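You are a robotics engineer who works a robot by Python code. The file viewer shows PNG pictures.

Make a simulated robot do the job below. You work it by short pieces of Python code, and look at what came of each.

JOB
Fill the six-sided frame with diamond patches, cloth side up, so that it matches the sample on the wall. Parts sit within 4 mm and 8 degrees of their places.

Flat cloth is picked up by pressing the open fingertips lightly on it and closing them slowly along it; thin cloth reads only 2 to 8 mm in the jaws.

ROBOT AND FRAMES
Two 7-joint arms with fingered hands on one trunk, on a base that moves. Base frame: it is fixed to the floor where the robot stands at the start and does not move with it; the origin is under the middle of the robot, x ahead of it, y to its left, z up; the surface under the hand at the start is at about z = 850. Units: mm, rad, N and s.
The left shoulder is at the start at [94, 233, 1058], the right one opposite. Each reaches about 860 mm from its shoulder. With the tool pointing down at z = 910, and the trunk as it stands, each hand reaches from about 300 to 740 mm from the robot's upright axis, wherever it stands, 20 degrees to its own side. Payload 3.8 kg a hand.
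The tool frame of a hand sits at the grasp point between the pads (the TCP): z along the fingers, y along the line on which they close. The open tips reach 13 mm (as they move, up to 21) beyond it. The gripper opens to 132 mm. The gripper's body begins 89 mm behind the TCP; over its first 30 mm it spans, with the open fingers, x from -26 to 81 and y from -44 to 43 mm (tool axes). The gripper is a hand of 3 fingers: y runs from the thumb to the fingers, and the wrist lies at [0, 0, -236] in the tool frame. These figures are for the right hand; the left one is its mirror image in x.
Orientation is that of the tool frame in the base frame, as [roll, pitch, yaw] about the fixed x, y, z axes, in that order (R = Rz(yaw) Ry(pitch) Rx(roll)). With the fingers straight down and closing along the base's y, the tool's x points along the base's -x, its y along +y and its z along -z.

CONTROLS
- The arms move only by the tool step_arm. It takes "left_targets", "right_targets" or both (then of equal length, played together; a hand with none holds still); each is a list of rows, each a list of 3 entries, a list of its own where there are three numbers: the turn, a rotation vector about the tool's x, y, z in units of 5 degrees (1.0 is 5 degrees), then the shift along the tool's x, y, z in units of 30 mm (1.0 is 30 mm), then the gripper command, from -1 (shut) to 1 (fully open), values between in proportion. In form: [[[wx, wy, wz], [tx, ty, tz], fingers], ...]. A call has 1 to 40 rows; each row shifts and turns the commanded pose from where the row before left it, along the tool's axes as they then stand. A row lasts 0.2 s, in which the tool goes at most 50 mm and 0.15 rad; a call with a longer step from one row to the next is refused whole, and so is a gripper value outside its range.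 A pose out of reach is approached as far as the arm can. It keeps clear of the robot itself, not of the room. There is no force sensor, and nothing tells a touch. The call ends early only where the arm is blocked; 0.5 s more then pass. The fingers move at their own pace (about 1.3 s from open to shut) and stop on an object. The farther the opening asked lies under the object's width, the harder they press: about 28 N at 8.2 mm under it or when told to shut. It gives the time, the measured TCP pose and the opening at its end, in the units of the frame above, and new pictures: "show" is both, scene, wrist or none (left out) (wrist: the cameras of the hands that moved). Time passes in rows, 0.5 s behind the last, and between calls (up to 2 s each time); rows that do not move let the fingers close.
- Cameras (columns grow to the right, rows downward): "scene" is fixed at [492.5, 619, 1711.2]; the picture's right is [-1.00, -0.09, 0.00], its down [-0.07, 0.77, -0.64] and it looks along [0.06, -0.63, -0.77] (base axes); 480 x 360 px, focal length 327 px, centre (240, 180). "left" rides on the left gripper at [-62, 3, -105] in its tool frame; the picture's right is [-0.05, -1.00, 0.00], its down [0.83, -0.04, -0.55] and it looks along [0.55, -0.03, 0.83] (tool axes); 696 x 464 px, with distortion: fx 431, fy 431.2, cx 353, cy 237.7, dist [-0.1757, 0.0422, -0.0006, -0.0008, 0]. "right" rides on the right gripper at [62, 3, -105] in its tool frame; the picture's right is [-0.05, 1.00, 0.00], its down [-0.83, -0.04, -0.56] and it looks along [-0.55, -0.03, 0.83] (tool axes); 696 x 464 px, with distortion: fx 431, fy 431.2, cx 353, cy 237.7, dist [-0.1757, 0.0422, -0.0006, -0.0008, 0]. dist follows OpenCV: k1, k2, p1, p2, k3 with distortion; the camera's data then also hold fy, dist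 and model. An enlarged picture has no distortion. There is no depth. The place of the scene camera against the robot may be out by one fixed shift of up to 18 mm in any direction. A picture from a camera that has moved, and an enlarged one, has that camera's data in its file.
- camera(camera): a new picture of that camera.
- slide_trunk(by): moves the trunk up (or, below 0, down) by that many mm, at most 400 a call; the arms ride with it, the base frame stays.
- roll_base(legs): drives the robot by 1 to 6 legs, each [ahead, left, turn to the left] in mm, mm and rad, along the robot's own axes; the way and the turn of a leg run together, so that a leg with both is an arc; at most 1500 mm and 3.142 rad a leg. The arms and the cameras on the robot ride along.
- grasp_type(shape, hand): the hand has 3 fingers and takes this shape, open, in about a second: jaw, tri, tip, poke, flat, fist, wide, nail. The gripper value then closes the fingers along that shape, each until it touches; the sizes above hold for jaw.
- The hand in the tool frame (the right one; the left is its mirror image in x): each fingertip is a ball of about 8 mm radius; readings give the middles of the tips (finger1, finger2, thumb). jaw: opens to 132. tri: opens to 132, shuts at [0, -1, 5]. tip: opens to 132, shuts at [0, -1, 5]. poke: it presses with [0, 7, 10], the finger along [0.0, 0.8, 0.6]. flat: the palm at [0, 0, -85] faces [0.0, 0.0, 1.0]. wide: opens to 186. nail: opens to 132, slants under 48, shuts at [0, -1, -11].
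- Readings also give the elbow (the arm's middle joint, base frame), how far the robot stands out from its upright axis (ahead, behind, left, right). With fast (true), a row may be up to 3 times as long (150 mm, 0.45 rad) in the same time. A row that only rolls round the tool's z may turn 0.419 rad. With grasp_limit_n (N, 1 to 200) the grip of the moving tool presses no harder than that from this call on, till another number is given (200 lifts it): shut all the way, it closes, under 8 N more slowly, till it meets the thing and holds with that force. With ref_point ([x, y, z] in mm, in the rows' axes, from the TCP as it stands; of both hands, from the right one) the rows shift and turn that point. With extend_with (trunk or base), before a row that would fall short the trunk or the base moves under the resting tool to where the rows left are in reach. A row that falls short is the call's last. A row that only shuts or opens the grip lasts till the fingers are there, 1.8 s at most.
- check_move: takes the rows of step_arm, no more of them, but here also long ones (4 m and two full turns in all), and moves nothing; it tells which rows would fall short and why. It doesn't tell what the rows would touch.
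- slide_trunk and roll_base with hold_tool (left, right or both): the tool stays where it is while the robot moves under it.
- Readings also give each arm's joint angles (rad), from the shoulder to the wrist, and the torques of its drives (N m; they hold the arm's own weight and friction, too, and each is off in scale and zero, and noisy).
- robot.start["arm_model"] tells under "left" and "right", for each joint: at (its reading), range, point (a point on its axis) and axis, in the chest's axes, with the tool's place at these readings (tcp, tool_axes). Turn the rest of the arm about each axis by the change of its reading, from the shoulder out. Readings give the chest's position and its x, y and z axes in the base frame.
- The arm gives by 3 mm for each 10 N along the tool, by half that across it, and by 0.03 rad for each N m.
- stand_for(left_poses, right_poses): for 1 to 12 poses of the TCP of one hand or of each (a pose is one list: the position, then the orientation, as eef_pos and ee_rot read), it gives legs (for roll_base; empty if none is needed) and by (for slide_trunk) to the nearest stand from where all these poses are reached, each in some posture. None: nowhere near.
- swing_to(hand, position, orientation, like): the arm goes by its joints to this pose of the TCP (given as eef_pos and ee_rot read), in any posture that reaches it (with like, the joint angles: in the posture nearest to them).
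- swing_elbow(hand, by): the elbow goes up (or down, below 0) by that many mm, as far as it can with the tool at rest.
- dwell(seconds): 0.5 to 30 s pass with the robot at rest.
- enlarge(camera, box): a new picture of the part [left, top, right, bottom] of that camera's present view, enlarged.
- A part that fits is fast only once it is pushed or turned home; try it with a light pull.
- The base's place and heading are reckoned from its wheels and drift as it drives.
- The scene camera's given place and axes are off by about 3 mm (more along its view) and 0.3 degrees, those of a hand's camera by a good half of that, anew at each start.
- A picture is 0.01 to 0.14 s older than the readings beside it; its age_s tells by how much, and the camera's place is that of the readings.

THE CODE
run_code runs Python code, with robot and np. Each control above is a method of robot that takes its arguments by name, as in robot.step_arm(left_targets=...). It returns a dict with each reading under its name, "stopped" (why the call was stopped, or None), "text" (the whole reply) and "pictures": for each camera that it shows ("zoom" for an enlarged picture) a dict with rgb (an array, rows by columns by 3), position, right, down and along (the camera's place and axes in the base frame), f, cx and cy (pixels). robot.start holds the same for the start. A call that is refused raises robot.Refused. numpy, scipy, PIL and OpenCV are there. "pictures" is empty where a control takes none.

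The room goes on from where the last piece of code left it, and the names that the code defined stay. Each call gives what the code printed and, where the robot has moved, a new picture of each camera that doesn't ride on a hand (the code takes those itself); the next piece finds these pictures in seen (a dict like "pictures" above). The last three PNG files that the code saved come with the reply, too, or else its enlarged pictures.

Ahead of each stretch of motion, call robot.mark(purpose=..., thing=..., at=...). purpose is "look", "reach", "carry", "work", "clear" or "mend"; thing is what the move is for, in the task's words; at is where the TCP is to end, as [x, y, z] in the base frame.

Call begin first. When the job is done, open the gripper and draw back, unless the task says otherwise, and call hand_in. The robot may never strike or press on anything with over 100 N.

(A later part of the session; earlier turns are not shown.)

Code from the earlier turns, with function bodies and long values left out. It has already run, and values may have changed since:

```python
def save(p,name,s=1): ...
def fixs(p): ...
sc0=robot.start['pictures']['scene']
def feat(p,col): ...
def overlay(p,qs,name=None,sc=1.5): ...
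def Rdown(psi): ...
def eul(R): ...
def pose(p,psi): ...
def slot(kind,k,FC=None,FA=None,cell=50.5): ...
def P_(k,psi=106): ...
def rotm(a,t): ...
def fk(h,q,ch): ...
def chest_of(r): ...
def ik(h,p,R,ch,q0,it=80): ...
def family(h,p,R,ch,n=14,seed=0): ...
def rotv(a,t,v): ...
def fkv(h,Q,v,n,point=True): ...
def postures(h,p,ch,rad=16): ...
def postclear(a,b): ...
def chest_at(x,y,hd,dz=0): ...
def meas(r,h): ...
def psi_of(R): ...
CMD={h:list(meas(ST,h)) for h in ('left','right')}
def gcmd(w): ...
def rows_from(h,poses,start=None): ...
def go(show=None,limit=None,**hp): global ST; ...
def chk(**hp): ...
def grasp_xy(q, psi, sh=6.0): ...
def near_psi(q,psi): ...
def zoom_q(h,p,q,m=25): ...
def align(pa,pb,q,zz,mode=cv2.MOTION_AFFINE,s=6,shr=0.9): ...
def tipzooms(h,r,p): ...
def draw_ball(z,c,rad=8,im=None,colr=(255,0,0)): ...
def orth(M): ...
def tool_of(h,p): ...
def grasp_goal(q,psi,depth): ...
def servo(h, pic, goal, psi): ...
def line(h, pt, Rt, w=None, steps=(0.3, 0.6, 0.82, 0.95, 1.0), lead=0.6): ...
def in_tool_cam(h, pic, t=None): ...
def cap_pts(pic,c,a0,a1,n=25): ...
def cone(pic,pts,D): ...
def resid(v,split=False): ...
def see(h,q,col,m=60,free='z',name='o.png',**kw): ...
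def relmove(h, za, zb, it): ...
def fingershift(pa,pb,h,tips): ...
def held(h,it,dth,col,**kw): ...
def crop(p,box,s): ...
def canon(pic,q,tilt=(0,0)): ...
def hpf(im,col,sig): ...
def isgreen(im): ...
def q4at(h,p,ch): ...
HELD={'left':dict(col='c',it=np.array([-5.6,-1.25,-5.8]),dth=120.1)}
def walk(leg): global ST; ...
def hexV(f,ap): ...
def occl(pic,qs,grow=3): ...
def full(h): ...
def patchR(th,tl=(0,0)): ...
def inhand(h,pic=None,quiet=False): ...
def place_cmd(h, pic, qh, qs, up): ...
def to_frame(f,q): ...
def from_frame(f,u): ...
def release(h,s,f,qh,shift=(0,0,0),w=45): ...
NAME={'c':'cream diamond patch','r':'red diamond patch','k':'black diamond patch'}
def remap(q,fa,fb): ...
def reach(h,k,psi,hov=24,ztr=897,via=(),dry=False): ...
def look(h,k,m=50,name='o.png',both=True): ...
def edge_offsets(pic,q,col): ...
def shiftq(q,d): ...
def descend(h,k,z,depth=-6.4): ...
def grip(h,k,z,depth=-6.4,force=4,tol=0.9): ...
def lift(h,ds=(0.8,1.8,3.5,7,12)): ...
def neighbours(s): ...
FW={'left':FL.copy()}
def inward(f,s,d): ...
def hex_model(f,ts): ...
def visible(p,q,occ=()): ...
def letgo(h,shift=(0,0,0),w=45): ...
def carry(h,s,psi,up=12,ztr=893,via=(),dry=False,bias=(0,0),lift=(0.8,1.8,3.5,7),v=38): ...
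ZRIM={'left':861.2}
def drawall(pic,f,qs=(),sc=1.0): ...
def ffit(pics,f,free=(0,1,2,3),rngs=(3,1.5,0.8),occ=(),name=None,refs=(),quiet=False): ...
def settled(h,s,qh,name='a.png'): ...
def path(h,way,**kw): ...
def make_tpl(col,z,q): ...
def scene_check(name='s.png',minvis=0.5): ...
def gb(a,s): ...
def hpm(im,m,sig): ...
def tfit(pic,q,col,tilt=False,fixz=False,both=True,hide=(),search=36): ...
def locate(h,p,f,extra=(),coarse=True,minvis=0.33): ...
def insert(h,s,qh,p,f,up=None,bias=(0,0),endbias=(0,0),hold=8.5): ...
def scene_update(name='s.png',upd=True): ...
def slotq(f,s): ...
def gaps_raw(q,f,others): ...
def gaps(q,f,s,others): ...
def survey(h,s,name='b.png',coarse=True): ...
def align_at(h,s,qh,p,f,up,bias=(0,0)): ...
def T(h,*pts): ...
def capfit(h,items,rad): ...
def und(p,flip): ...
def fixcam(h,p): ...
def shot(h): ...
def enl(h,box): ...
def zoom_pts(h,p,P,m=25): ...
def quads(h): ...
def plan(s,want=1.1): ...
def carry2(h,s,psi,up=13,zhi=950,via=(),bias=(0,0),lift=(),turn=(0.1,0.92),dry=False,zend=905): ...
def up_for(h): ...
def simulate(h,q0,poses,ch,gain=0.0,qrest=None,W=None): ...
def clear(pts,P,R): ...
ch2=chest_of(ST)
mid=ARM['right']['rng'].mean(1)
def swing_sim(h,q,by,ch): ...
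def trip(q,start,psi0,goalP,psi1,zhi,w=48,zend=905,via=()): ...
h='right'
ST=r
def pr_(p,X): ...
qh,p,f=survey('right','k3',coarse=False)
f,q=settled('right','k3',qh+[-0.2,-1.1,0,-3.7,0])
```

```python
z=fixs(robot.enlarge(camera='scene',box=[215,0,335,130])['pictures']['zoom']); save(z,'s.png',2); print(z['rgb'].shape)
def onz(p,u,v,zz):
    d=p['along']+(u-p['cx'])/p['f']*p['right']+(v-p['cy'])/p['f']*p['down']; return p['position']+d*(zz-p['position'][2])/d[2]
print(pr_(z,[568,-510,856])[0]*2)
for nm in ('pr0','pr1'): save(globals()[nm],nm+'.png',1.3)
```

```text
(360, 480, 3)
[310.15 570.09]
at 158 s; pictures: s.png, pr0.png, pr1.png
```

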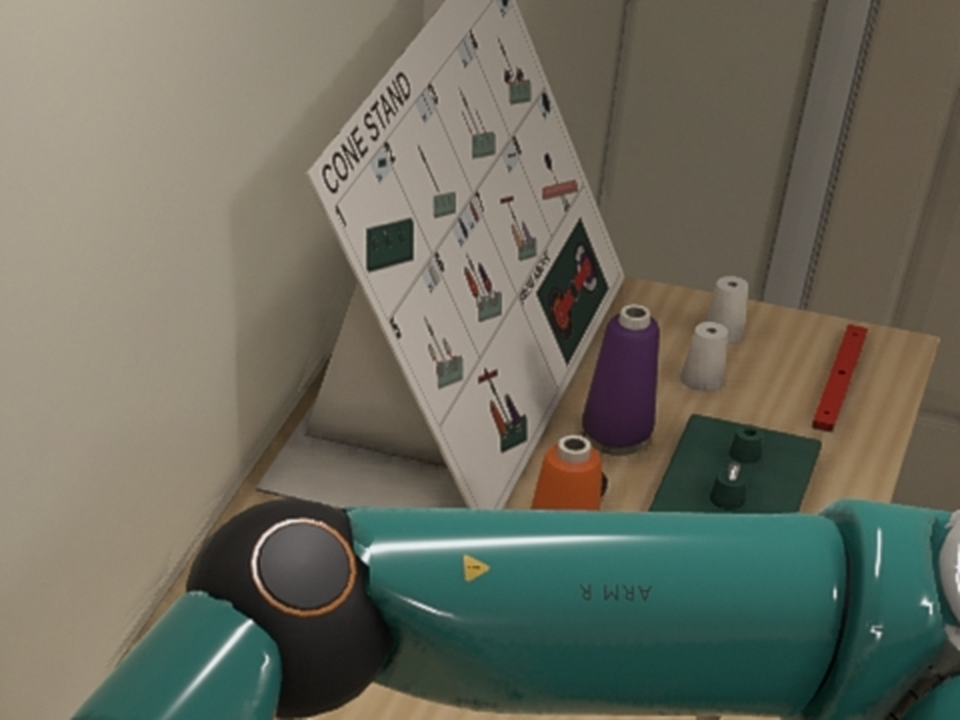

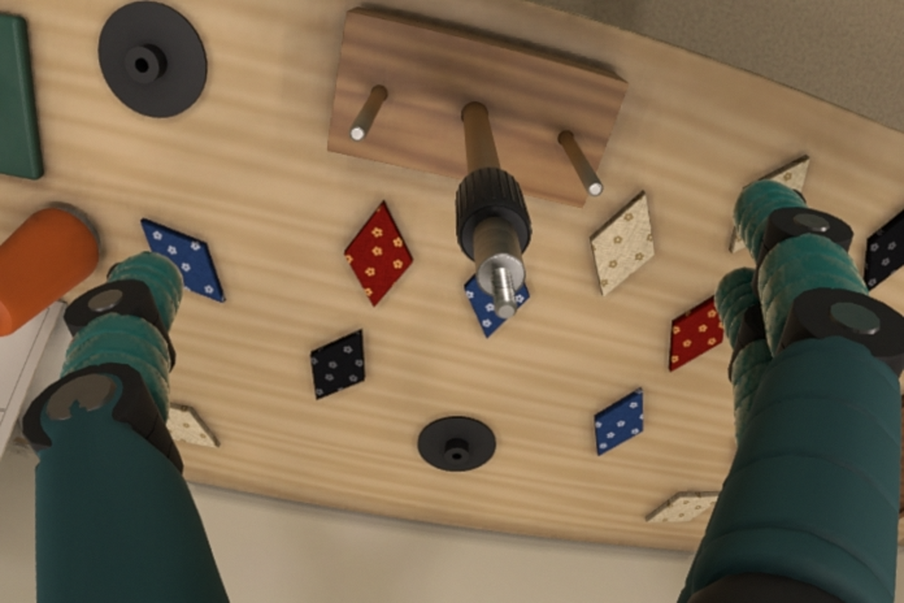

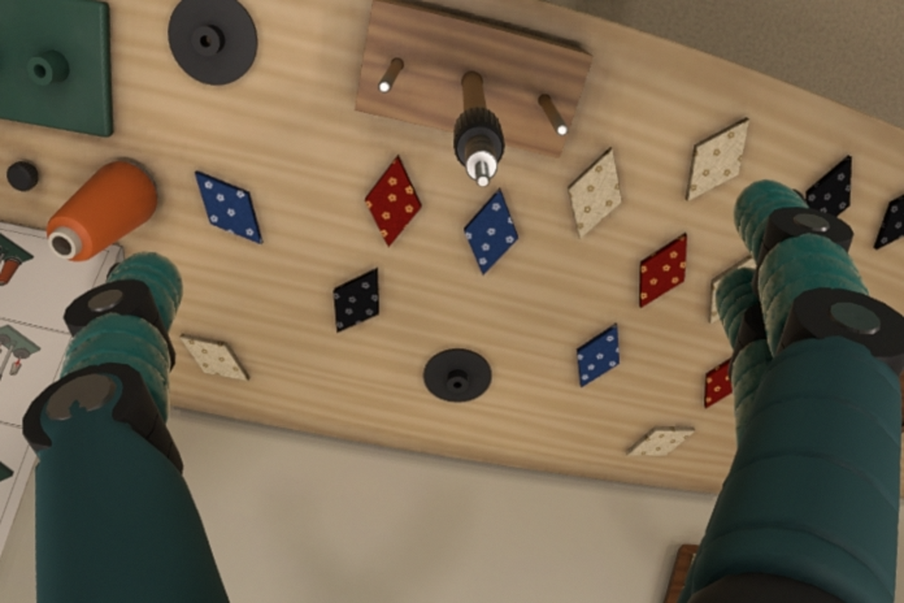

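```python
A=onz(z,256/2,489/2,851); B=onz(z,345/2,504/2,851); sc0f=fixs(dict(sc0)) 
Bf=onz(sc0f,210+325/5,70+133/5,851); Af=onz(sc0f,210+122/5,70+92/5,851); print(A,B,Af,Bf)
u=(Af-Bf)[:2]; u/=np.linalg.norm(u); nrm=np.array([-u[1],u[0],0]); print(np.degrees(np.arctan2(u[1],u[0])),nrm)
d=z['along']+(306/2-z['cx'])/z['f']*z['right']+(171/2-z['cy'])/z['f']*z['down']; t=((Bf-z['position'])@nrm)/(d@nrm); TOP=z['position']+t*d; print('top corner',TOP)
print('C6 to side plane',(np.array([568,-510,851])-Bf)@nrm)
q0=np.array(ST['right_joint angles'])
pp=reach('right','C6',104,ztr=915,dry=True)
out=simulate('right',q0,[(CMD[h][0],CMD[h][1],45)]+pp,ch2,0.005,mid)
def segd(a,b,c,d_):
    X=a+np.linspace(0,1,30)[:,None]*(b-a); Y=c+np.linspace(0,1,30)[:,None]*(d_-c); return np.linalg.norm(X[:,None]-Y[None],axis=2).min()
for x in out: print(x[2].round(0),x[0].round(2),x[1][3].round(0),clear(x[1],x[2],x[3]),'chart',round(segd(x[1][3],x[1][5],Bf,TOP)),round(segd(x[1][5],x[2],Bf,TOP)))
```

```text
[ 620.27 -617.06  851.  ] [ 547.8  -603.38  851.  ] [ 620.82 -616.06  851.  ] [ 440.01 -572.31  851.  ]
-13.601418201998502 [0.24 0.97 0.  ]
top corner [ 581.39 -606.52 1115.76]
C6 to side plane 90.66009992371184
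24 rows: every row is in reach
right fingertips at the last pose, as now bent (base frame): [[554.0, -482.0, 891.0], [578.0, -476.0, 891.0], [581.0, -539.0, 892.0]]
[646. 230. 875.] [ 2.01  0.32 -1.73  1.31 -1.27  1.21  0.46] [ 537.  -24. 1213.] (136, 280, 512, 525) chart 592 828
[646. 229. 897.] [ 2.04  0.34 -1.71  1.32 -1.25  1.24  0.45] [ 536.  -28. 1225.] (137, 282, 512, 525) chart 591 828
[643. 203. 914.] [ 2.05  0.43 -1.7   1.42 -1.25  1.25  0.46] [ 535.  -55. 1240.] (135, 273, 489, 504) chart 567 802
[639. 163. 915.] [ 2.05  0.55 -1.73  1.55 -1.27  1.22  0.55] [ 533.  -93. 1249.] (129, 258, 456, 468) chart 532 761
[635. 122. 915.] [ 2.05  0.67 -1.75  1.66 -1.28  1.19  0.67] [ 525. -130. 1257.] (123, 243, 423, 430) chart 500 721
[631.  82. 915.] [ 2.04  0.79 -1.78  1.75 -1.3   1.18  0.78] [ 514. -165. 1262.] (116, 229, 392, 393) chart 470 681
[627.  41. 915.] [ 2.04  0.9  -1.8   1.83 -1.32  1.16  0.87] [ 500. -199. 1266.] (109, 215, 362, 359) chart 442 640
[623.   1. 915.] [ 2.03  1.01 -1.82  1.88 -1.34  1.16  0.95] [ 482. -231. 1267.] (101, 202, 334, 327) chart 417 600
[619. -40. 915.] [ 2.01  1.12 -1.84  1.92 -1.36  1.16  1.01] [ 461. -261. 1267.] (93, 190, 309, 299) chart 396 560
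[615. -80. 915.] [ 1.99  1.23 -1.85  1.94 -1.37  1.16  1.06] [ 437. -287. 1266.] (87, 178, 286, 274) chart 381 520
[ 611. -121.  915.] [ 1.97  1.33 -1.86  1.95 -1.38  1.17  1.09] [ 413. -310. 1263.] (81, 168, 268, 254) chart 371 479
[ 608. -161.  915.] [ 1.94  1.43 -1.86  1.93 -1.38  1.18  1.12] [ 388. -329. 1260.] (77, 159, 253, 238) chart 365 439
[ 604. -202.  915.] [ 1.91  1.51 -1.85  1.9  -1.38  1.19  1.14] [ 365. -344. 1257.] (75, 154, 243, 228) chart 355 399
[ 600. -242.  915.] [ 1.88  1.58 -1.84  1.86 -1.37  1.2   1.15] [ 344. -355. 1253.] (74, 151, 239, 224) chart 338 358
[ 596. -283.  915.] [ 1.84  1.64 -1.82  1.79 -1.35  1.21  1.16] [ 327. -363. 1250.] (73, 152, 240, 225) chart 314 318
[ 592. -323.  915.] [ 1.8   1.68 -1.81  1.71 -1.33  1.21  1.16] [ 313. -368. 1248.] (73, 155, 247, 232) chart 282 278
[ 588. -364.  915.] [ 1.75  1.71 -1.79  1.61 -1.3   1.22  1.16] [ 305. -371. 1245.] (73, 158, 259, 243) chart 245 237
[ 584. -404.  915.] [ 1.7   1.72 -1.77  1.49 -1.26  1.23  1.15] [ 301. -373. 1242.] (71, 161, 276, 258) chart 205 197
[ 580. -445.  915.] [ 1.66  1.71 -1.76  1.35 -1.21  1.24  1.14] [ 303. -374. 1237.] (68, 161, 296, 276) chart 165 157
[ 577. -478.  914.] [ 1.6   1.69 -1.74  1.21 -1.17  1.25  1.04] [ 309. -374. 1230.] (64, 156, 315, 299) chart 132 123
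[ 574. -502.  906.] [ 1.55  1.65 -1.72  1.09 -1.13  1.25  0.94] [ 317. -373. 1221.] (58, 150, 330, 317) chart 107 99
[ 574. -508.  890.] [ 1.49  1.63 -1.71  1.06 -1.11  1.23  0.92] [ 322. -373. 1213.] (53, 144, 334, 321) chart 99 94
[ 574. -508.  882.] [ 1.46  1.62 -1.69  1.05 -1.11  1.21  0.92] [ 323. -373. 1209.] (51, 142, 334, 321) chart 97 94
[ 574. -508.  880.] [ 1.45  1.62 -1.67  1.05 -1.11  1.21  0.92] [ 323. -373. 1207.] (50, 141, 334, 321) chart 97 94
at 158 s; pictures: scene
```

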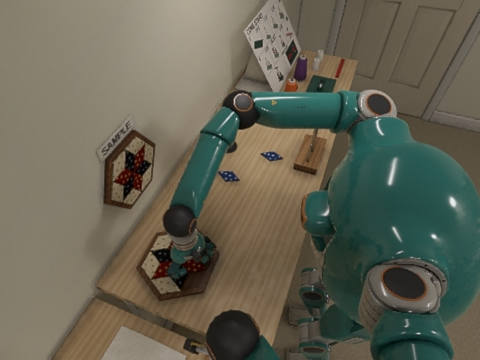

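```python
r=reach('right','C6',104,ztr=915)
q,z,it=look('right','C6',both=True)
q0=np.array(ST['right_joint angles']); p0,R0=CMD[h]
out=simulate('right',q0,[(p0,R0,48),(p0-[0,0,15],R0,48),(p0-[0,0,31],R0,48)],ch2,0.005,mid)
for x in out: print(x[2].round(0),x[0].round(2),x[1][3].round(0),clear(x[1],x[2],x[3]))
```

```text
24 rows: every row is in reach
right fingertips at the last pose, as now bent (base frame): [[554.0, -482.0, 891.0], [578.0, -476.0, 891.0], [581.0, -539.0, 892.0]]
right n 24 pos [ 573.6 -508.7  880. ] err [-0.1 -0.9  0. ] rot err [0.07 0.08 0.2 ] psi 104.4 w 48.6 tips [[12.1, 31.7, -11.2], [-12.5, 32.6, -11.3], [0.5, -32.9, -12.0]] q [1.731, 1.583, -2.103, 1.03, -0.932, 1.136, 0.852] elbow [340.6, -360.6, 1228.5]
C6 [ 568.21 -507.12  856.26] 224.4 0.97 in tool [ 6.84  2.61 24.15] psi-th 60.07
[ 574. -508.  865.] [ 1.68  1.57 -2.08  1.03 -0.92  1.1   0.85] [ 341. -364. 1221.] (56, 146, 334, 321)
[ 574. -508.  849.] [ 1.62  1.55 -2.05  1.01 -0.91  1.08  0.84] [ 345. -364. 1212.] (51, 141, 334, 321)
at 163 s; pictures: scene, o.png
```

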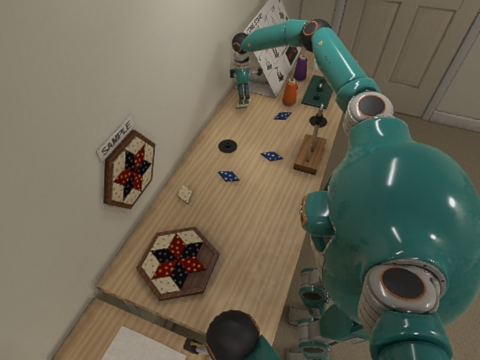

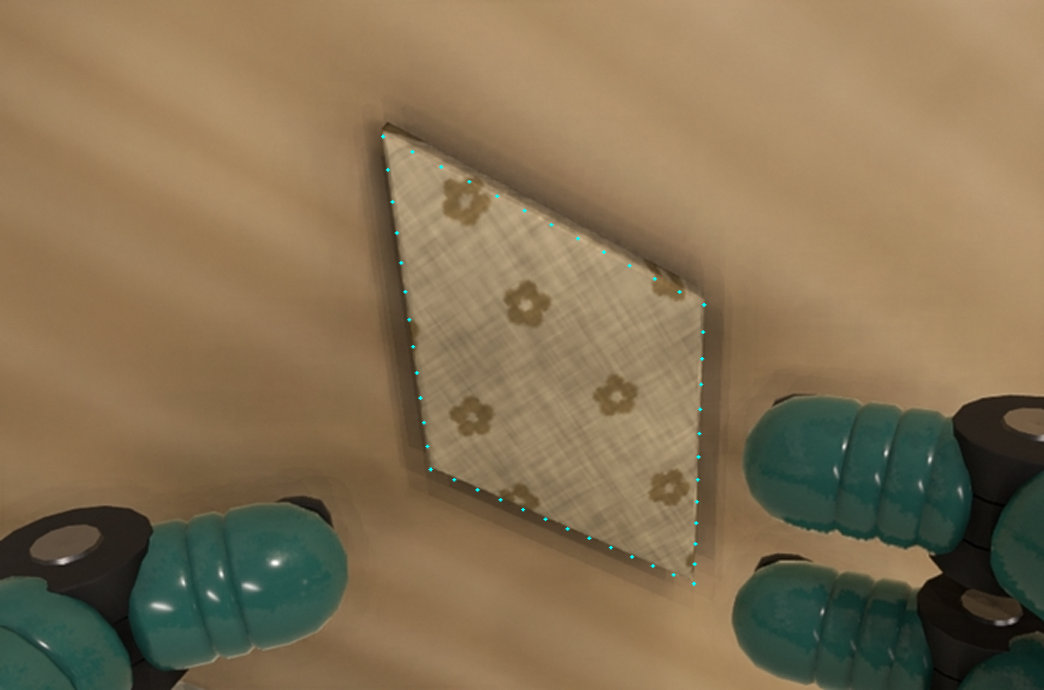

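```python
r=descend('right','C6',z,depth=-6.3)
q,z,it=look('right','C6',both=False)
scene_update()
```

```text
right n 4 pos [ 572.4 -504.8  849. ] err [ 0.4 -0.2 -0.6] rot err [-0.23 -0.25  0.03] psi 104.3 w 48.6 tips [[12.1, 31.7, -11.2], [-12.5, 32.6, -11.3], [0.5, -32.9, -12.0]] q [1.663, 1.569, -2.101, 1.065, -0.92, 1.044, 0.866] elbow [341.6, -363.7, 1218.3]
C6 [ 568.73 -506.61  857.4 ] 224.5 0.96 in tool [ 4.48 -1.65 -7.33] psi-th 60.04
j1 0.96 off place [-0.02  0.39  0.14] change [ 0. -0.] 
j0 0.95 off place [-0.39  0.96  0.32] change [ 0.   -0.01] 
j5 0.95 off place [0.52 1.47 0.09] change [-0.02 -0.04] 
j4 0.95 off place [ 0.2  -0.03  0.24] change [-0.  0.] 
k0 0.99 off place [1.03 0.83 0.46] change [-0.04 -0.25] 
k5 0.98 off place [ 0.79  0.21 -0.25] change [ 0. -0.] 
k1 0.99 off place [0.7  0.08 0.88] change [ 0.55 -0.14] 
k2 0.99 off place [ 1.15 -0.09  0.56] change [0.27 0.07] 
k4 0.98 off place [ 0.45  0.18 -0.1 ] change [ 0. -0.] 
k3 0.99 off place [ 1.78 -0.26  0.75] change [ 0.54 -0.1 ]
at 164 s; pictures: scene, o.png, s.png
```

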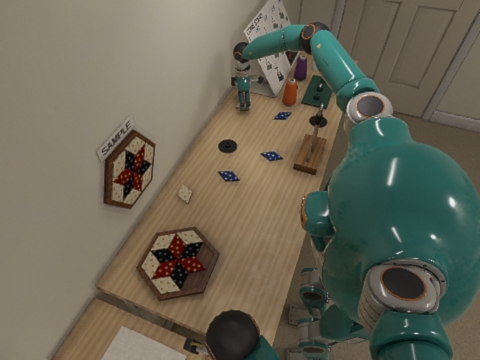

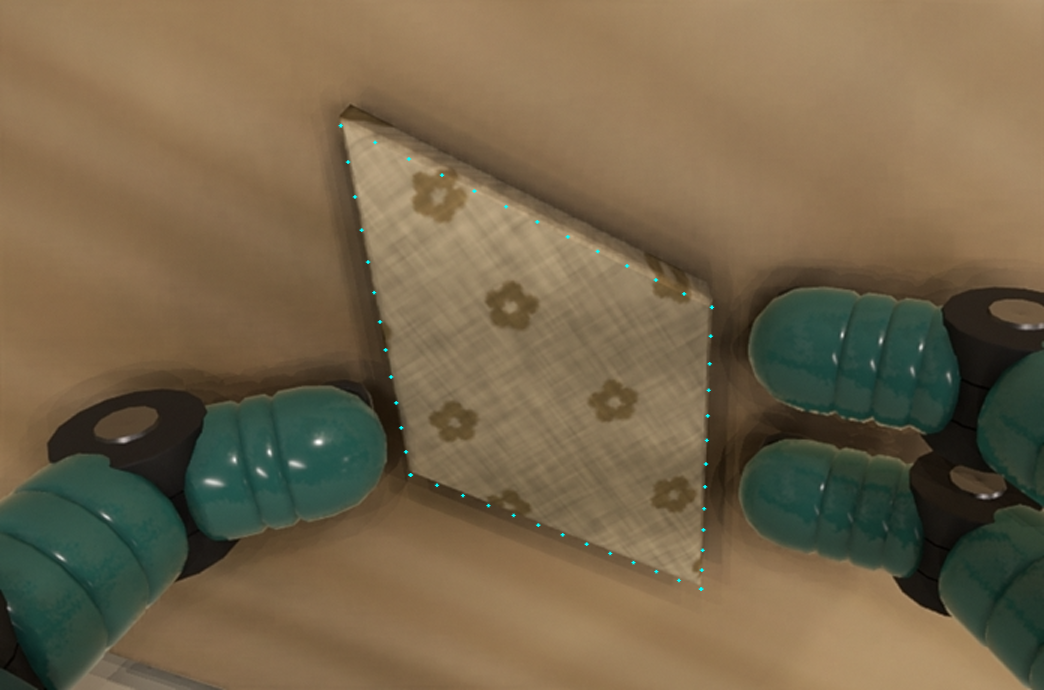

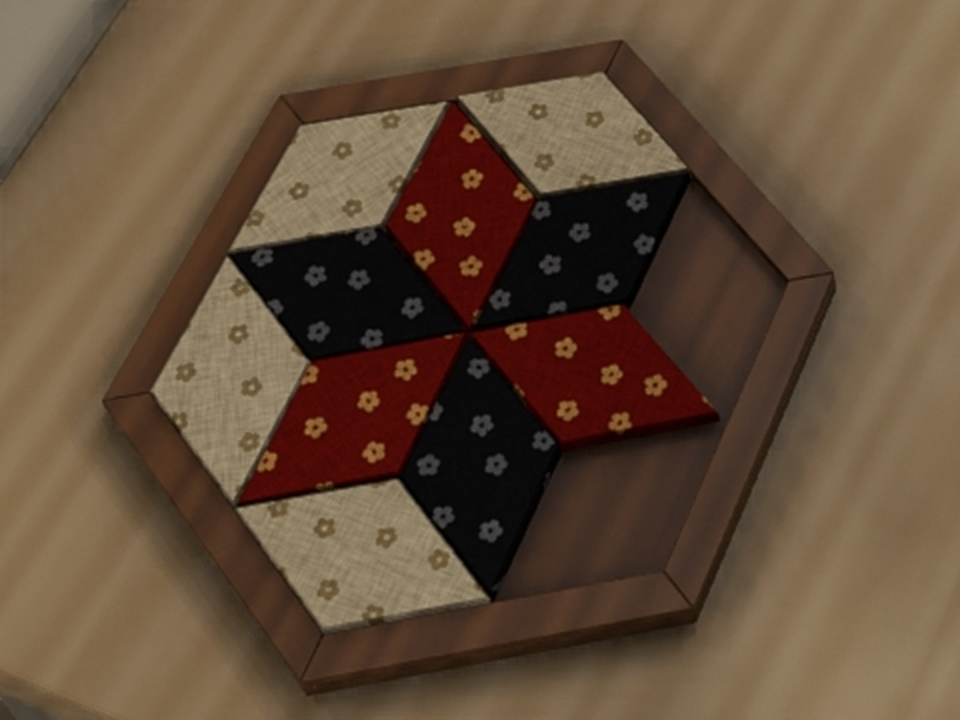

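```python
r=grip('right','C6',z,depth=-6.6,force=7.5)
if 33<r['right_grip_width']<38.5:
    r=lift('right',(0.6,1.2,1.9,2.8,4.5,8,13))
print(HELD['right'])
```

```text
right n 2 pos [ 574.1 -504.6  851.4] err [0.5 0.4 1.1] rot err [-0.21 -0.02  0.01] psi 104.3 w 35.4 tips [[11.7, 25.7, -10.8], [-11.8, 25.1, -11.1], [-0.1, -27.8, -12.4]] q [1.655, 1.552, -2.094, 1.028, -0.901, 1.07, 0.846] elbow [342.1, -361.2, 1215.2]
C6 [ 567.28 -507.3   857.75] 224.4 0.85 in tool [ 6.71 -0.72 -6.03] psi-th 60.03
right n 7 pos [ 572.6 -505.9  863.7] err [-1.  -0.9  0.4] rot err [-0.21 -0.02  0.01] psi 104.3 w 34.9 tips [[11.7, 25.7, -10.8], [-11.8, 25.1, -11.1], [-0.1, -27.8, -12.4]] q [1.682, 1.569, -2.091, 1.037, -0.922, 1.096, 0.855] elbow [342.1, -363.9, 1221.8]
in hand [ 6.5  -0.59 -5.08] 239.94 tilt [-0.1  1. ] 0.85
{'col': 'c', 'it': array([ 6.5 , -0.59, -5.08]), 'dth': np.float64(239.94394502819944), 'known': True, 'R': array([[ 0.87, -0.5 ,  0.01],
       [-0.5 , -0.87,  0.01],
       [ 0.  , -0.02, -1.  ]]), 'cc': 0.85}
at 168 s; pictures: scene, a.png
```

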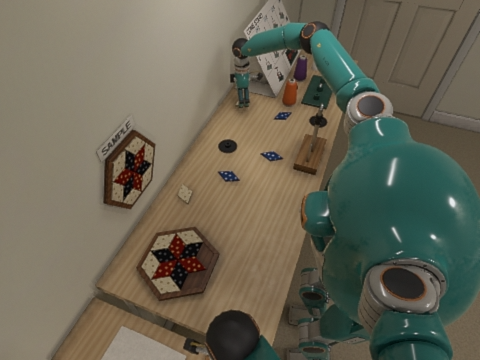

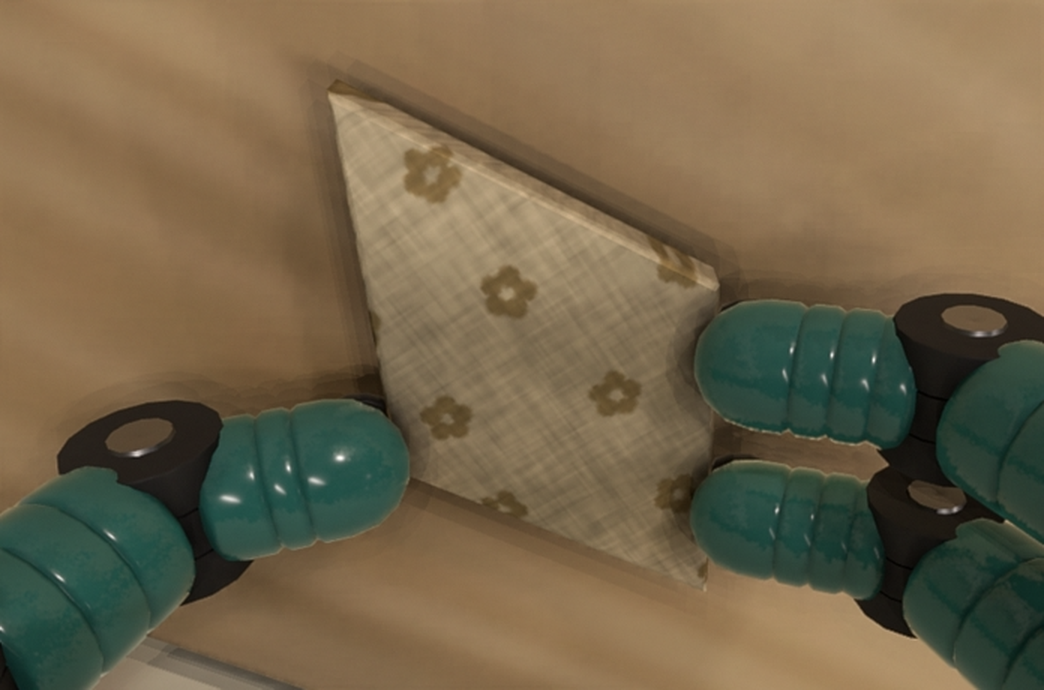

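```python
qh,p,z=inhand('right')
plan('j2',want=1.4); plan('j3',want=1.4)
q0=np.array(ST['right_joint angles'])
pp=carry2('right','j2',106,up=13,zhi=915,bias=(0,0),dry=True,zend=905)
out=simulate('right',q0,[(CMD[h][0],CMD[h][1],0)]+pp,ch2,0.005,mid)
for x in out: print(x[2].round(0),x[0].round(2),x[1][3].round(0),clear(x[1],x[2],x[3]))
print(up_for('right'))
```

```text
in hand [ 6.49 -0.59 -5.05] 239.93 tilt [-0.2  1. ] 0.85
target j2 shift [ 0.61 -0.72] [(-74, 'k3', [1.5, 1.2]), (-14, 'k2', [1.4, 1.4]), (106, 'rim', [1.2, 1.5]), (166, 'rim', [1.2, 1.6])]
target j3 shift [0.89 0.41] [(-14, 'k4', [1.2, 1.4]), (46, 'k3', [1.8, 1.3]), (166, 'rim', [1.2, 1.4]), (-134, 'rim', [1.4, 1.6])]
26 rows: every row is in reach
right fingertips at the last pose, as now bent (base frame): [[624.0, 291.0, 884.0], [647.0, 298.0, 884.0], [650.0, 244.0, 885.0]]
[ 574. -505.  874.] [ 1.69  1.59 -2.06  1.04 -0.95  1.13  0.87] [ 337. -365. 1224.] (58, 148, 332, 319)
[ 574. -503.  895.] [ 1.73  1.62 -2.04  1.06 -0.99  1.18  0.89] [ 330. -366. 1231.] (63, 153, 331, 318)
[ 576. -477.  911.] [ 1.8   1.67 -2.01  1.2  -1.08  1.21  1.01] [ 316. -369. 1242.] (70, 162, 314, 298)
[ 579. -439.  914.] [ 1.83  1.7  -1.98  1.36 -1.16  1.2   1.16] [ 306. -370. 1248.] (74, 166, 292, 271)
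[ 583. -401.  914.] [ 1.84  1.71 -1.95  1.49 -1.22  1.2   1.3 ] [ 304. -370. 1250.] (76, 164, 273, 246)
[ 586. -363.  913.] [ 1.85  1.71 -1.91  1.61 -1.27  1.2   1.43] [ 306. -369. 1251.] (76, 161, 257, 225)
[ 590. -324.  913.] [ 1.85  1.68 -1.88  1.7  -1.31  1.2   1.56] [ 312. -367. 1251.] (75, 156, 245, 208)
[ 593. -286.  912.] [ 1.84  1.65 -1.84  1.78 -1.34  1.2   1.68] [ 323. -364. 1251.] (74, 152, 238, 196)
[ 596. -248.  912.] [ 1.84  1.6  -1.81  1.85 -1.36  1.2   1.8 ] [ 338. -358. 1250.] (72, 149, 236, 189)
[ 600. -209.  911.] [ 1.84  1.54 -1.77  1.9  -1.39  1.21  1.92] [ 356. -351. 1249.] (70, 149, 239, 189)
[ 603. -171.  911.] [ 1.84  1.47 -1.74  1.94 -1.4   1.22  2.04] [ 377. -340. 1247.] (69, 150, 247, 195)
[ 606. -133.  910.] [ 1.84  1.39 -1.71  1.96 -1.41  1.22  2.14] [ 400. -327. 1244.] (69, 153, 259, 207)
[610. -94. 910.] [ 1.84  1.3  -1.68  1.96 -1.42  1.23  2.24] [ 423. -309. 1241.] (70, 159, 276, 224)
[613. -56. 909.] [ 1.85  1.2  -1.66  1.95 -1.43  1.24  2.34] [ 447. -289. 1237.] (74, 165, 296, 245)
[617. -18. 909.] [ 1.86  1.1  -1.64  1.92 -1.43  1.26  2.41] [ 469. -264. 1233.] (79, 173, 318, 270)
[620.  21. 908.] [ 1.87  0.99 -1.62  1.88 -1.43  1.27  2.48] [ 489. -237. 1229.] (86, 183, 343, 297)
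[623.  59. 908.] [ 1.88  0.89 -1.6   1.83 -1.43  1.28  2.53] [ 507. -206. 1225.] (95, 195, 370, 326)
[627.  97. 907.] [ 1.9   0.78 -1.59  1.76 -1.42  1.29  2.57] [ 521. -174. 1222.] (103, 209, 399, 357)
[630. 136. 907.] [ 1.91  0.66 -1.58  1.67 -1.41  1.3   2.6 ] [ 532. -139. 1217.] (112, 224, 429, 389)
[633. 174. 906.] [ 1.93  0.55 -1.57  1.57 -1.39  1.31  2.61] [ 538. -103. 1213.] (121, 241, 460, 422)
[637. 212. 906.] [ 1.94  0.44 -1.56  1.45 -1.38  1.32  2.6 ] [ 541.  -66. 1208.] (128, 258, 492, 455)
[640. 243. 903.] [ 1.95  0.34 -1.56  1.33 -1.37  1.33  2.59] [ 540.  -34. 1203.] (133, 272, 518, 483)
[641. 264. 894.] [ 1.95  0.26 -1.56  1.24 -1.36  1.33  2.57] [ 537.  -11. 1195.] (136, 282, 537, 502)
[642. 271. 882.] [ 1.94  0.23 -1.58  1.2  -1.37  1.31  2.57] [ 536.   -2. 1187.] (137, 284, 543, 508)
[642. 271. 875.] [ 1.93  0.22 -1.59  1.2  -1.37  1.3   2.56] [ 536.   -1. 1184.] (136, 284, 543, 508)
[642. 271. 874.] [ 1.93  0.22 -1.59  1.2  -1.37  1.3   2.56] [ 536.   -0. 1184.] (136, 284, 543, 508)
3.4466201826959995
at 168 s; pictures: scene, 747_zoom.png
```

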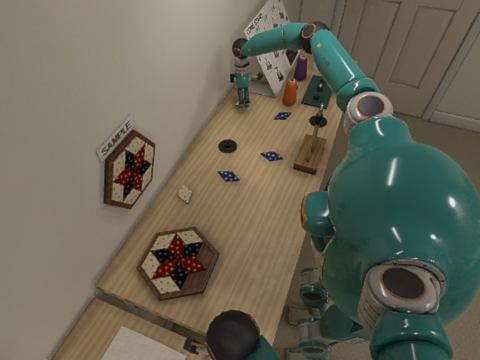

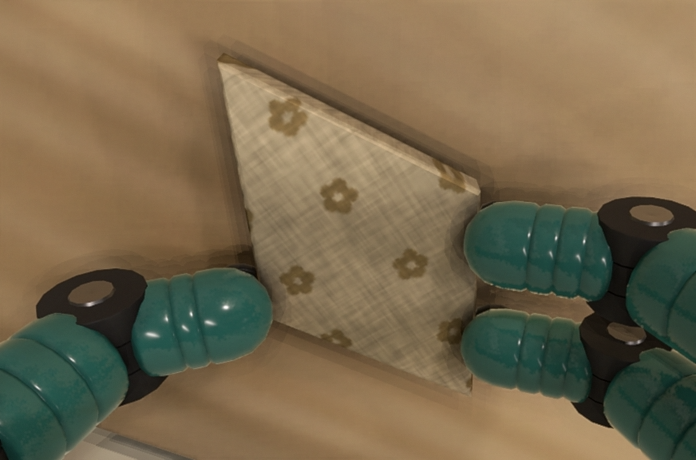

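```python
r=carry2('right','j2',106,up=12,zhi=915,bias=(0,0),zend=905)
qh,p,f=survey('right','j2')
zz=zoom_q('right',p,qh,45); overlay(zz,[qh],'o.png')
```

```text
26 rows: every row is in reach
right fingertips at the last pose, as now bent (base frame): [[624.0, 291.0, 884.0], [647.0, 298.0, 883.0], [650.0, 244.0, 884.0]]
right n 26 pos [642.2 270.1 871.4] err [ 0.2 -1.3 -1.5] rot err [ 0.18 -0.    0.05] psi 106.3 w 34.9 tips [[11.7, 25.7, -10.8], [-11.8, 25.1, -11.1], [-0.1, -27.8, -12.4]] q [2.058, 0.202, -1.796, 1.19, -1.154, 1.15, 2.512] elbow [530.9, 14.8, 1216.5]
in hand [ 6.04 -0.68 -4.91] 239.91 tilt [-0.   0.1] 0.81
frame [692.26 215.62 861.  ] 15.81 2:49/0.06 3:16/0.04 6:54/-0.13 7:28/0.13 10:8/0.27 11:18/0.01 12:10/-0.06 13:12/0.10 14:14/0.11
  ref j1 xy at model height [0.13 0.22] deg 0.09 dz 0.41 0.97 1.0
  ref j0 xy at model height [0.66 0.03] deg 0.22 dz 0.27 0.8 0.99
  ref k0 xy at model height [ 0.62 -0.07] deg 0.03 dz -0.43 0.92 0.55
  ref k1 xy at model height [0.35 0.07] deg 0.02 dz -0.1 1.0 1.0
  ref k2 xy at model height [0.13 0.1 ] deg 0.1 dz -0.04 0.97 0.75
  ref k4 xy at model height [ 0.24 -0.3 ] deg 0.02 dz 0.3 0.97 0.84
  ref k3 xy at model height [-0.04 -0.02] deg -0.09 dz -0.48 0.83 0.67
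to place [  0.5   -0.22  -0.29 -11.71] gaps [(-74, 'k3', [1.7, 1.6]), (-14, 'k2', [1.9, 2.2]), (106, 'rim', [0.6, 1.2]), (166, 'rim', [0.7, 1.2])]
at 173 s; pictures: scene, b.png, o.png
```

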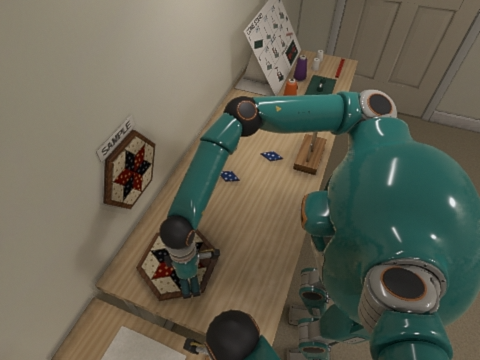

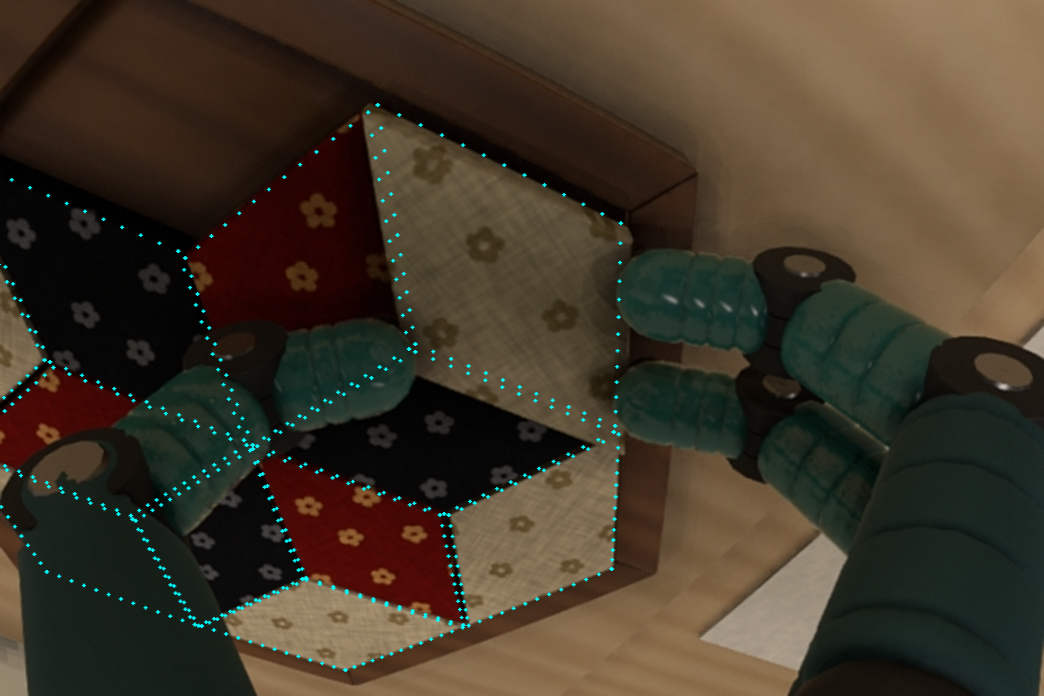

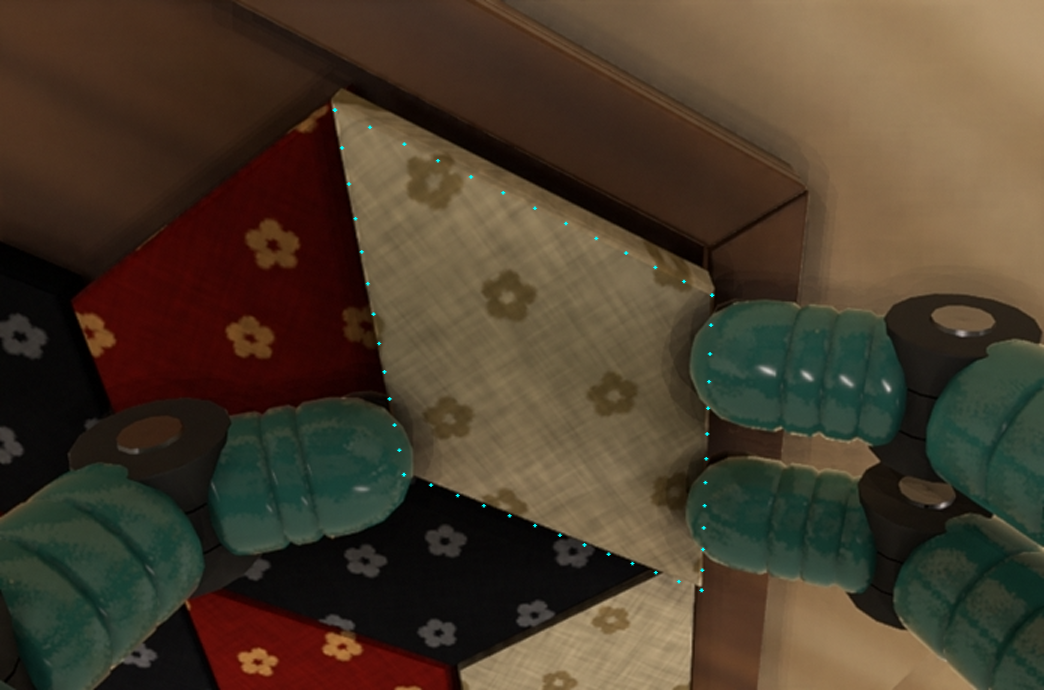

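```python
robot.mark(purpose='carry',thing=NAME['c'],at=[642,271,863])
b=-inward(f,'j2',0.5)
r=insert('right','j2',qh,p,f,up=5.3,bias=b,endbias=b,hold=9)
qh,p,f=survey('right','j2',coarse=False)
```

```text
to go [ 0.5  -0.22 -6.41] turn -0.29
right n 4 pos [643.2 270.2 865.5] err [ 1.  -1.3 -1. ] rot err [ 0.1  -0.02 -0.18] psi 106.0 w 34.9 tips [[11.7, 25.7, -10.8], [-11.8, 25.1, -11.1], [-0.1, -27.8, -12.4]] q [2.049, 0.194, -1.801, 1.182, -1.157, 1.143, 2.519] elbow [526.0, 16.0, 1213.2]
in hand [ 6.03 -0.67 -4.91] 239.9 tilt [-0.1  0.1] 0.81
frame [691.76 215.43 862.17] 15.79 2:49/0.02 3:11/0.10 6:54/-0.16 7:29/0.10 10:6/0.27 11:16/0.02 12:10/0.01 13:12/0.12 14:14/0.13
  ref j1 xy at model height [0.15 0.24] deg 0.09 dz 0.33 0.97 1.0
  ref j0 xy at model height [0.64 0.05] deg 0.23 dz 0.55 0.74 0.97
  ref k0 xy at model height [ 0.62 -0.09] deg 0.06 dz -0.09 0.9 0.48
  ref k1 xy at model height [0.37 0.09] deg 0.03 dz -0.15 1.0 1.0
  ref k2 xy at model height [0.17 0.12] deg 0.1 dz -0.05 0.99 0.91
  ref k4 xy at model height [ 0.29 -0.28] deg 0.05 dz 0.31 0.99 0.77
  ref k3 xy at model height [0.09 0.  ] deg 0.02 dz -0.16 0.78 0.62
to place [ 0.27 -1.04  0.25 -6.14] gaps [(-74, 'k3', [2.8, 2.2]), (-14, 'k2', [2.0, 1.8]), (106, 'rim', [0.3, 0.4]), (166, 'rim', [0.8, 0.9])]
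at 174 s; pictures: scene, b.png
```

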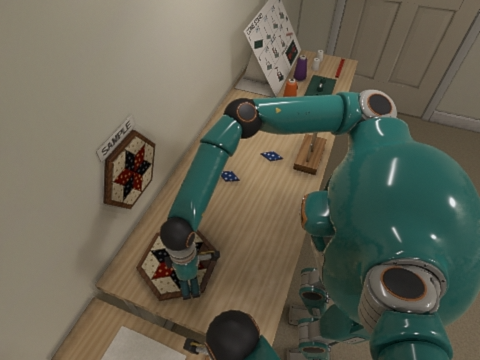

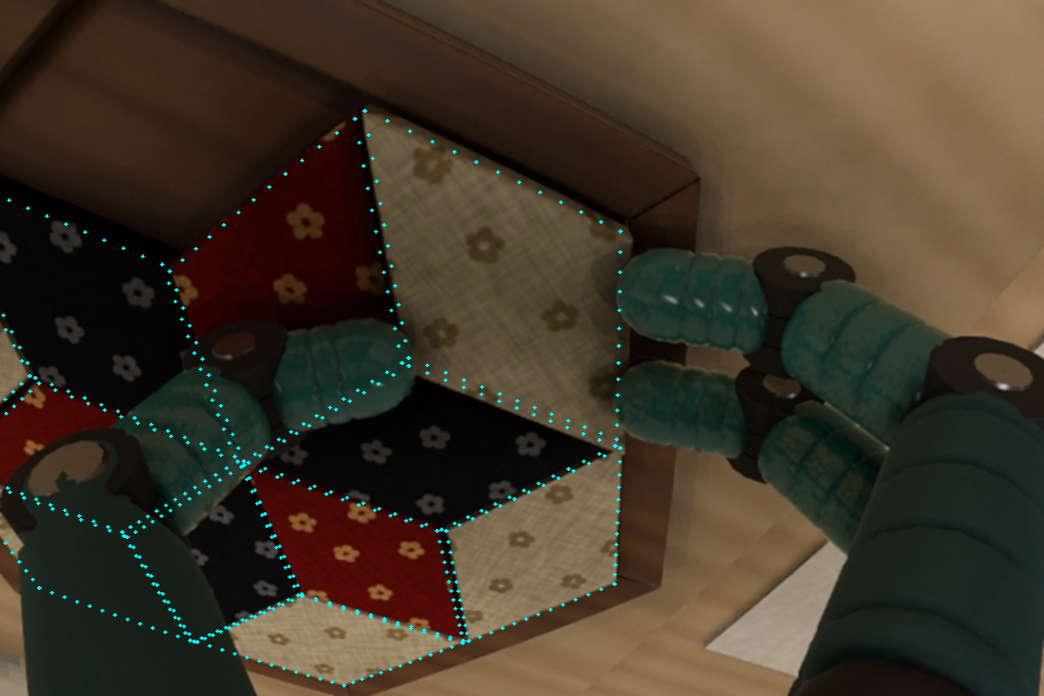

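```python
pt,Rt=place_cmd('right',p,qh,slotq(f,'j2'),3.2); pt=pt+np.r_[inward(f,'j2',0.2),0]; p0,R0=CMD['right']
r=go(right=[(np.r_[pt[:2],p0[2]-0.6],R0,0),(np.r_[pt[:2],(p0[2]+pt[2])/2-0.3],R0,0),(pt,R0,0)])
qh,p,f=survey('right','j2',coarse=False)
```

```text
to go [ 0.27 -1.04 -2.94] turn 0.25
right n 3 pos [642.3 269.8 863.7] err [-0.3 -0.6  0.2] rot err [ 0.1  -0.02 -0.18] psi 106.0 w 34.9 tips [[11.7, 25.7, -10.8], [-11.8, 25.1, -11.1], [-0.1, -27.8, -12.4]] q [2.046, 0.195, -1.803, 1.183, -1.159, 1.14, 2.517] elbow [527.7, 16.3, 1210.3]
in hand [ 6.04 -0.67 -4.92] 239.92 tilt [-0.2  0.1] 0.81
frame [692.38 215.23 861.66] 15.86 2:49/0.04 3:11/-0.00 6:54/-0.14 7:29/0.12 10:6/0.11 11:16/0.00 12:10/0.01 13:12/0.14 14:14/0.07
  ref j1 xy at model height [0.15 0.22] deg 0.09 dz 0.44 0.97 1.0
  ref j0 xy at model height [0.66 0.05] deg 0.19 dz 0.45 0.72 0.96
  ref k0 xy at model height [ 0.5 -0.1] deg -0.02 dz -0.02 0.89 0.53
  ref k1 xy at model height [0.3  0.07] deg -0.03 dz -0.08 1.0 1.0
  ref k2 xy at model height [0.11 0.1 ] deg 0.06 dz -0.08 0.99 0.95
  ref k4 xy at model height [ 0.14 -0.19] deg -0.0 dz 0.12 0.99 0.73
  ref k3 xy at model height [-0.01 -0.04] deg -0.01 dz -0.17 0.81 0.57
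to place [ 0.06  0.44  0.24 -3.65] gaps [(-74, 'k3', [1.3, 0.7]), (-14, 'k2', [1.4, 1.2]), (106, 'rim', [1.7, 1.9]), (166, 'rim', [1.3, 1.5])]
at 175 s; pictures: scene, b.png
```

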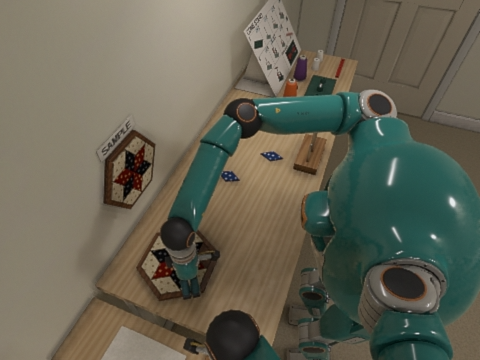

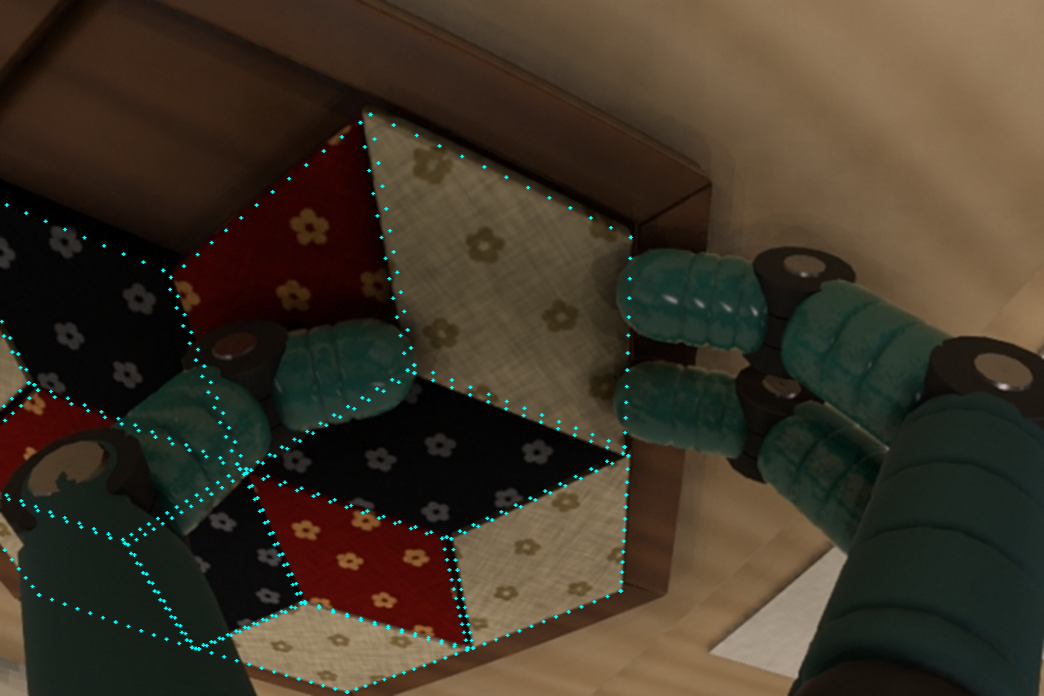

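```python
r=letgo('right')
f,q=settled('right','j2',qh+[0,0,0,-3.65,0])
```

```text
right n 1 pos [642.2 269.9 863.7] err [-0.4 -0.5  0.2] rot err [ 0.1  -0.02 -0.18] psi 106.0 w 46.5 tips [[12.1, 29.0, -11.4], [-11.8, 29.6, -10.9], [0.4, -32.9, -12.7]] q [2.046, 0.194, -1.803, 1.182, -1.159, 1.14, 2.517] elbow [527.7, 16.3, 1210.3]
frame [692.14 215.34 861.93] 15.89 1:15/-0.90 2:21/0.19 3:11/0.08 6:54/-0.11 7:30/0.15 10:3/0.10 11:17/0.02 12:10/0.01 13:12/0.12 14:14/0.06
  ref j1 xy at model height [0.12 0.25] deg 0.07 dz 0.46 0.97 1.0
  ref j0 xy at model height [0.64 0.06] deg 0.14 dz 0.15 0.78 0.98
  ref k0 xy at model height [ 0.47 -0.11] deg 0.01 dz 0.01 0.92 0.65
  ref k1 xy at model height [0.29 0.08] deg -0.05 dz -0.02 1.0 1.0
  ref k2 xy at model height [0.06 0.13] deg 0.02 dz -0.02 0.99 0.98
  ref k4 xy at model height [ 0.07 -0.19] deg -0.02 dz 0.1 0.97 0.73
  ref k3 xy at model height [-0.04 -0.06] deg -0.04 dz -0.14 0.87 0.55
placed j2 off (x,y,deg,z) [-0.2  -0.38 -0.27  0.25] tilt [0.  0.2] 0.94 gaps [(-74, 'k3', [1.4, 0.8]), (-14, 'k2', [1.6, 1.4]), (106, 'rim', [1.7, 1.8]), (166, 'rim', [1.2, 1.3])]
at 176 s; pictures: scene, a.png
```

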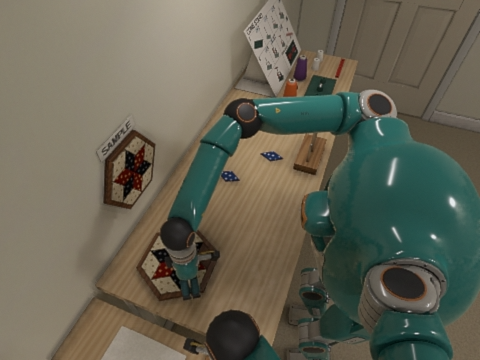

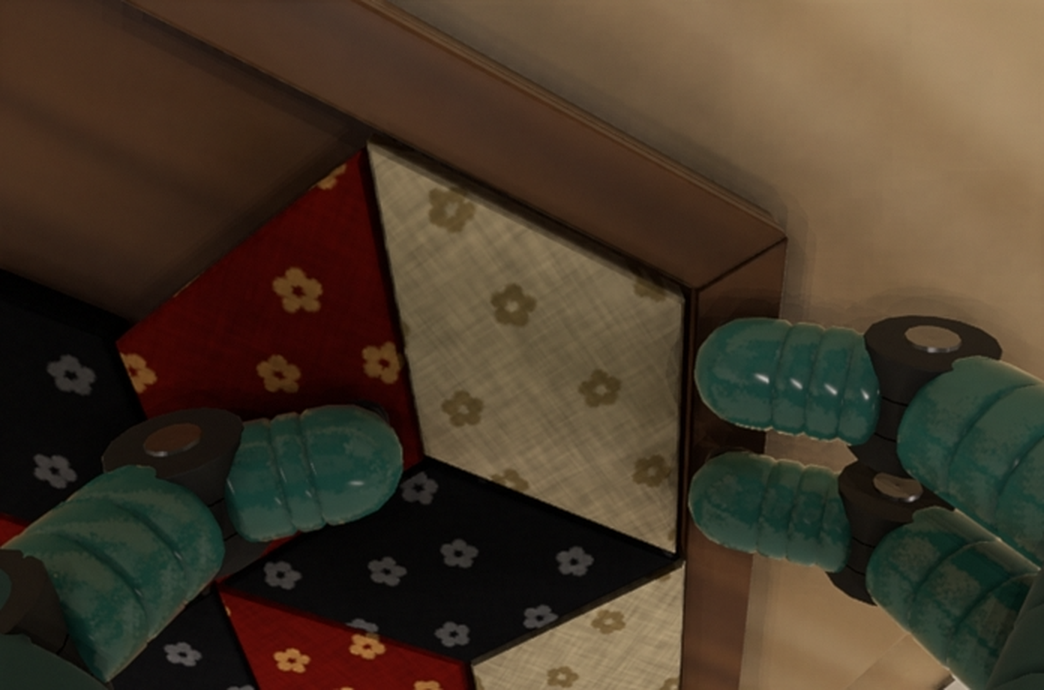

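```python
q0=np.array(ST['right_joint angles'])
pp=reach('right','C3',174,ztr=900,dry=True)
out=simulate('right',q0,[(CMD[h][0],CMD[h][1],45)]+pp,ch2,0.005,mid)
nw=np.array([np.cos(np.radians(-15)),np.sin(np.radians(-15)),0])
cl=np.array([clear(x[1],x[2],x[3]) for x in out]).min(0); aw=max(max(x[2]@nw,x[1][5]@nw) for x in out); print(cl,aw,out[-1][0].round(2))
if cl.min()>30 and aw<712:
    r=reach('right','C3',174,ztr=900)
    q,z,it=look('right','C3',both=True)
```

```text
14 rows: every row is in reach
right fingertips at the last pose, as now bent (base frame): [[690.0, -26.0, 890.0], [692.0, -2.0, 890.0], [754.0, -21.0, 891.0]]
[ 91 190 409 391] 700.872682630752 [ 1.86  0.87 -1.72  1.43 -1.34  1.22  0.94]
14 rows: every row is in reach
right fingertips at the last pose, as now bent (base frame): [[690.0, -26.0, 890.0], [692.0, -2.0, 890.0], [754.0, -21.0, 891.0]]
right n 14 pos [721.6 -17.1 878.6] err [ 0.7 -0.7 -1.4] rot err [ 0.02  0.15 -0.1 ] psi 173.8 w 48.6 tips [[12.2, 32.8, -11.2], [-11.6, 32.1, -11.1], [-0.3, -33.0, -11.4]] q [1.876, 0.86, -1.759, 1.421, -1.309, 1.194, 0.925] elbow [509.8, -201.3, 1216.7]
C3 [719.2  -21.24 855.88] 113.9 0.97 in tool [ 4.46  2.25 22.61] psi-th 59.9
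at 179 s; pictures: scene, o.png
```

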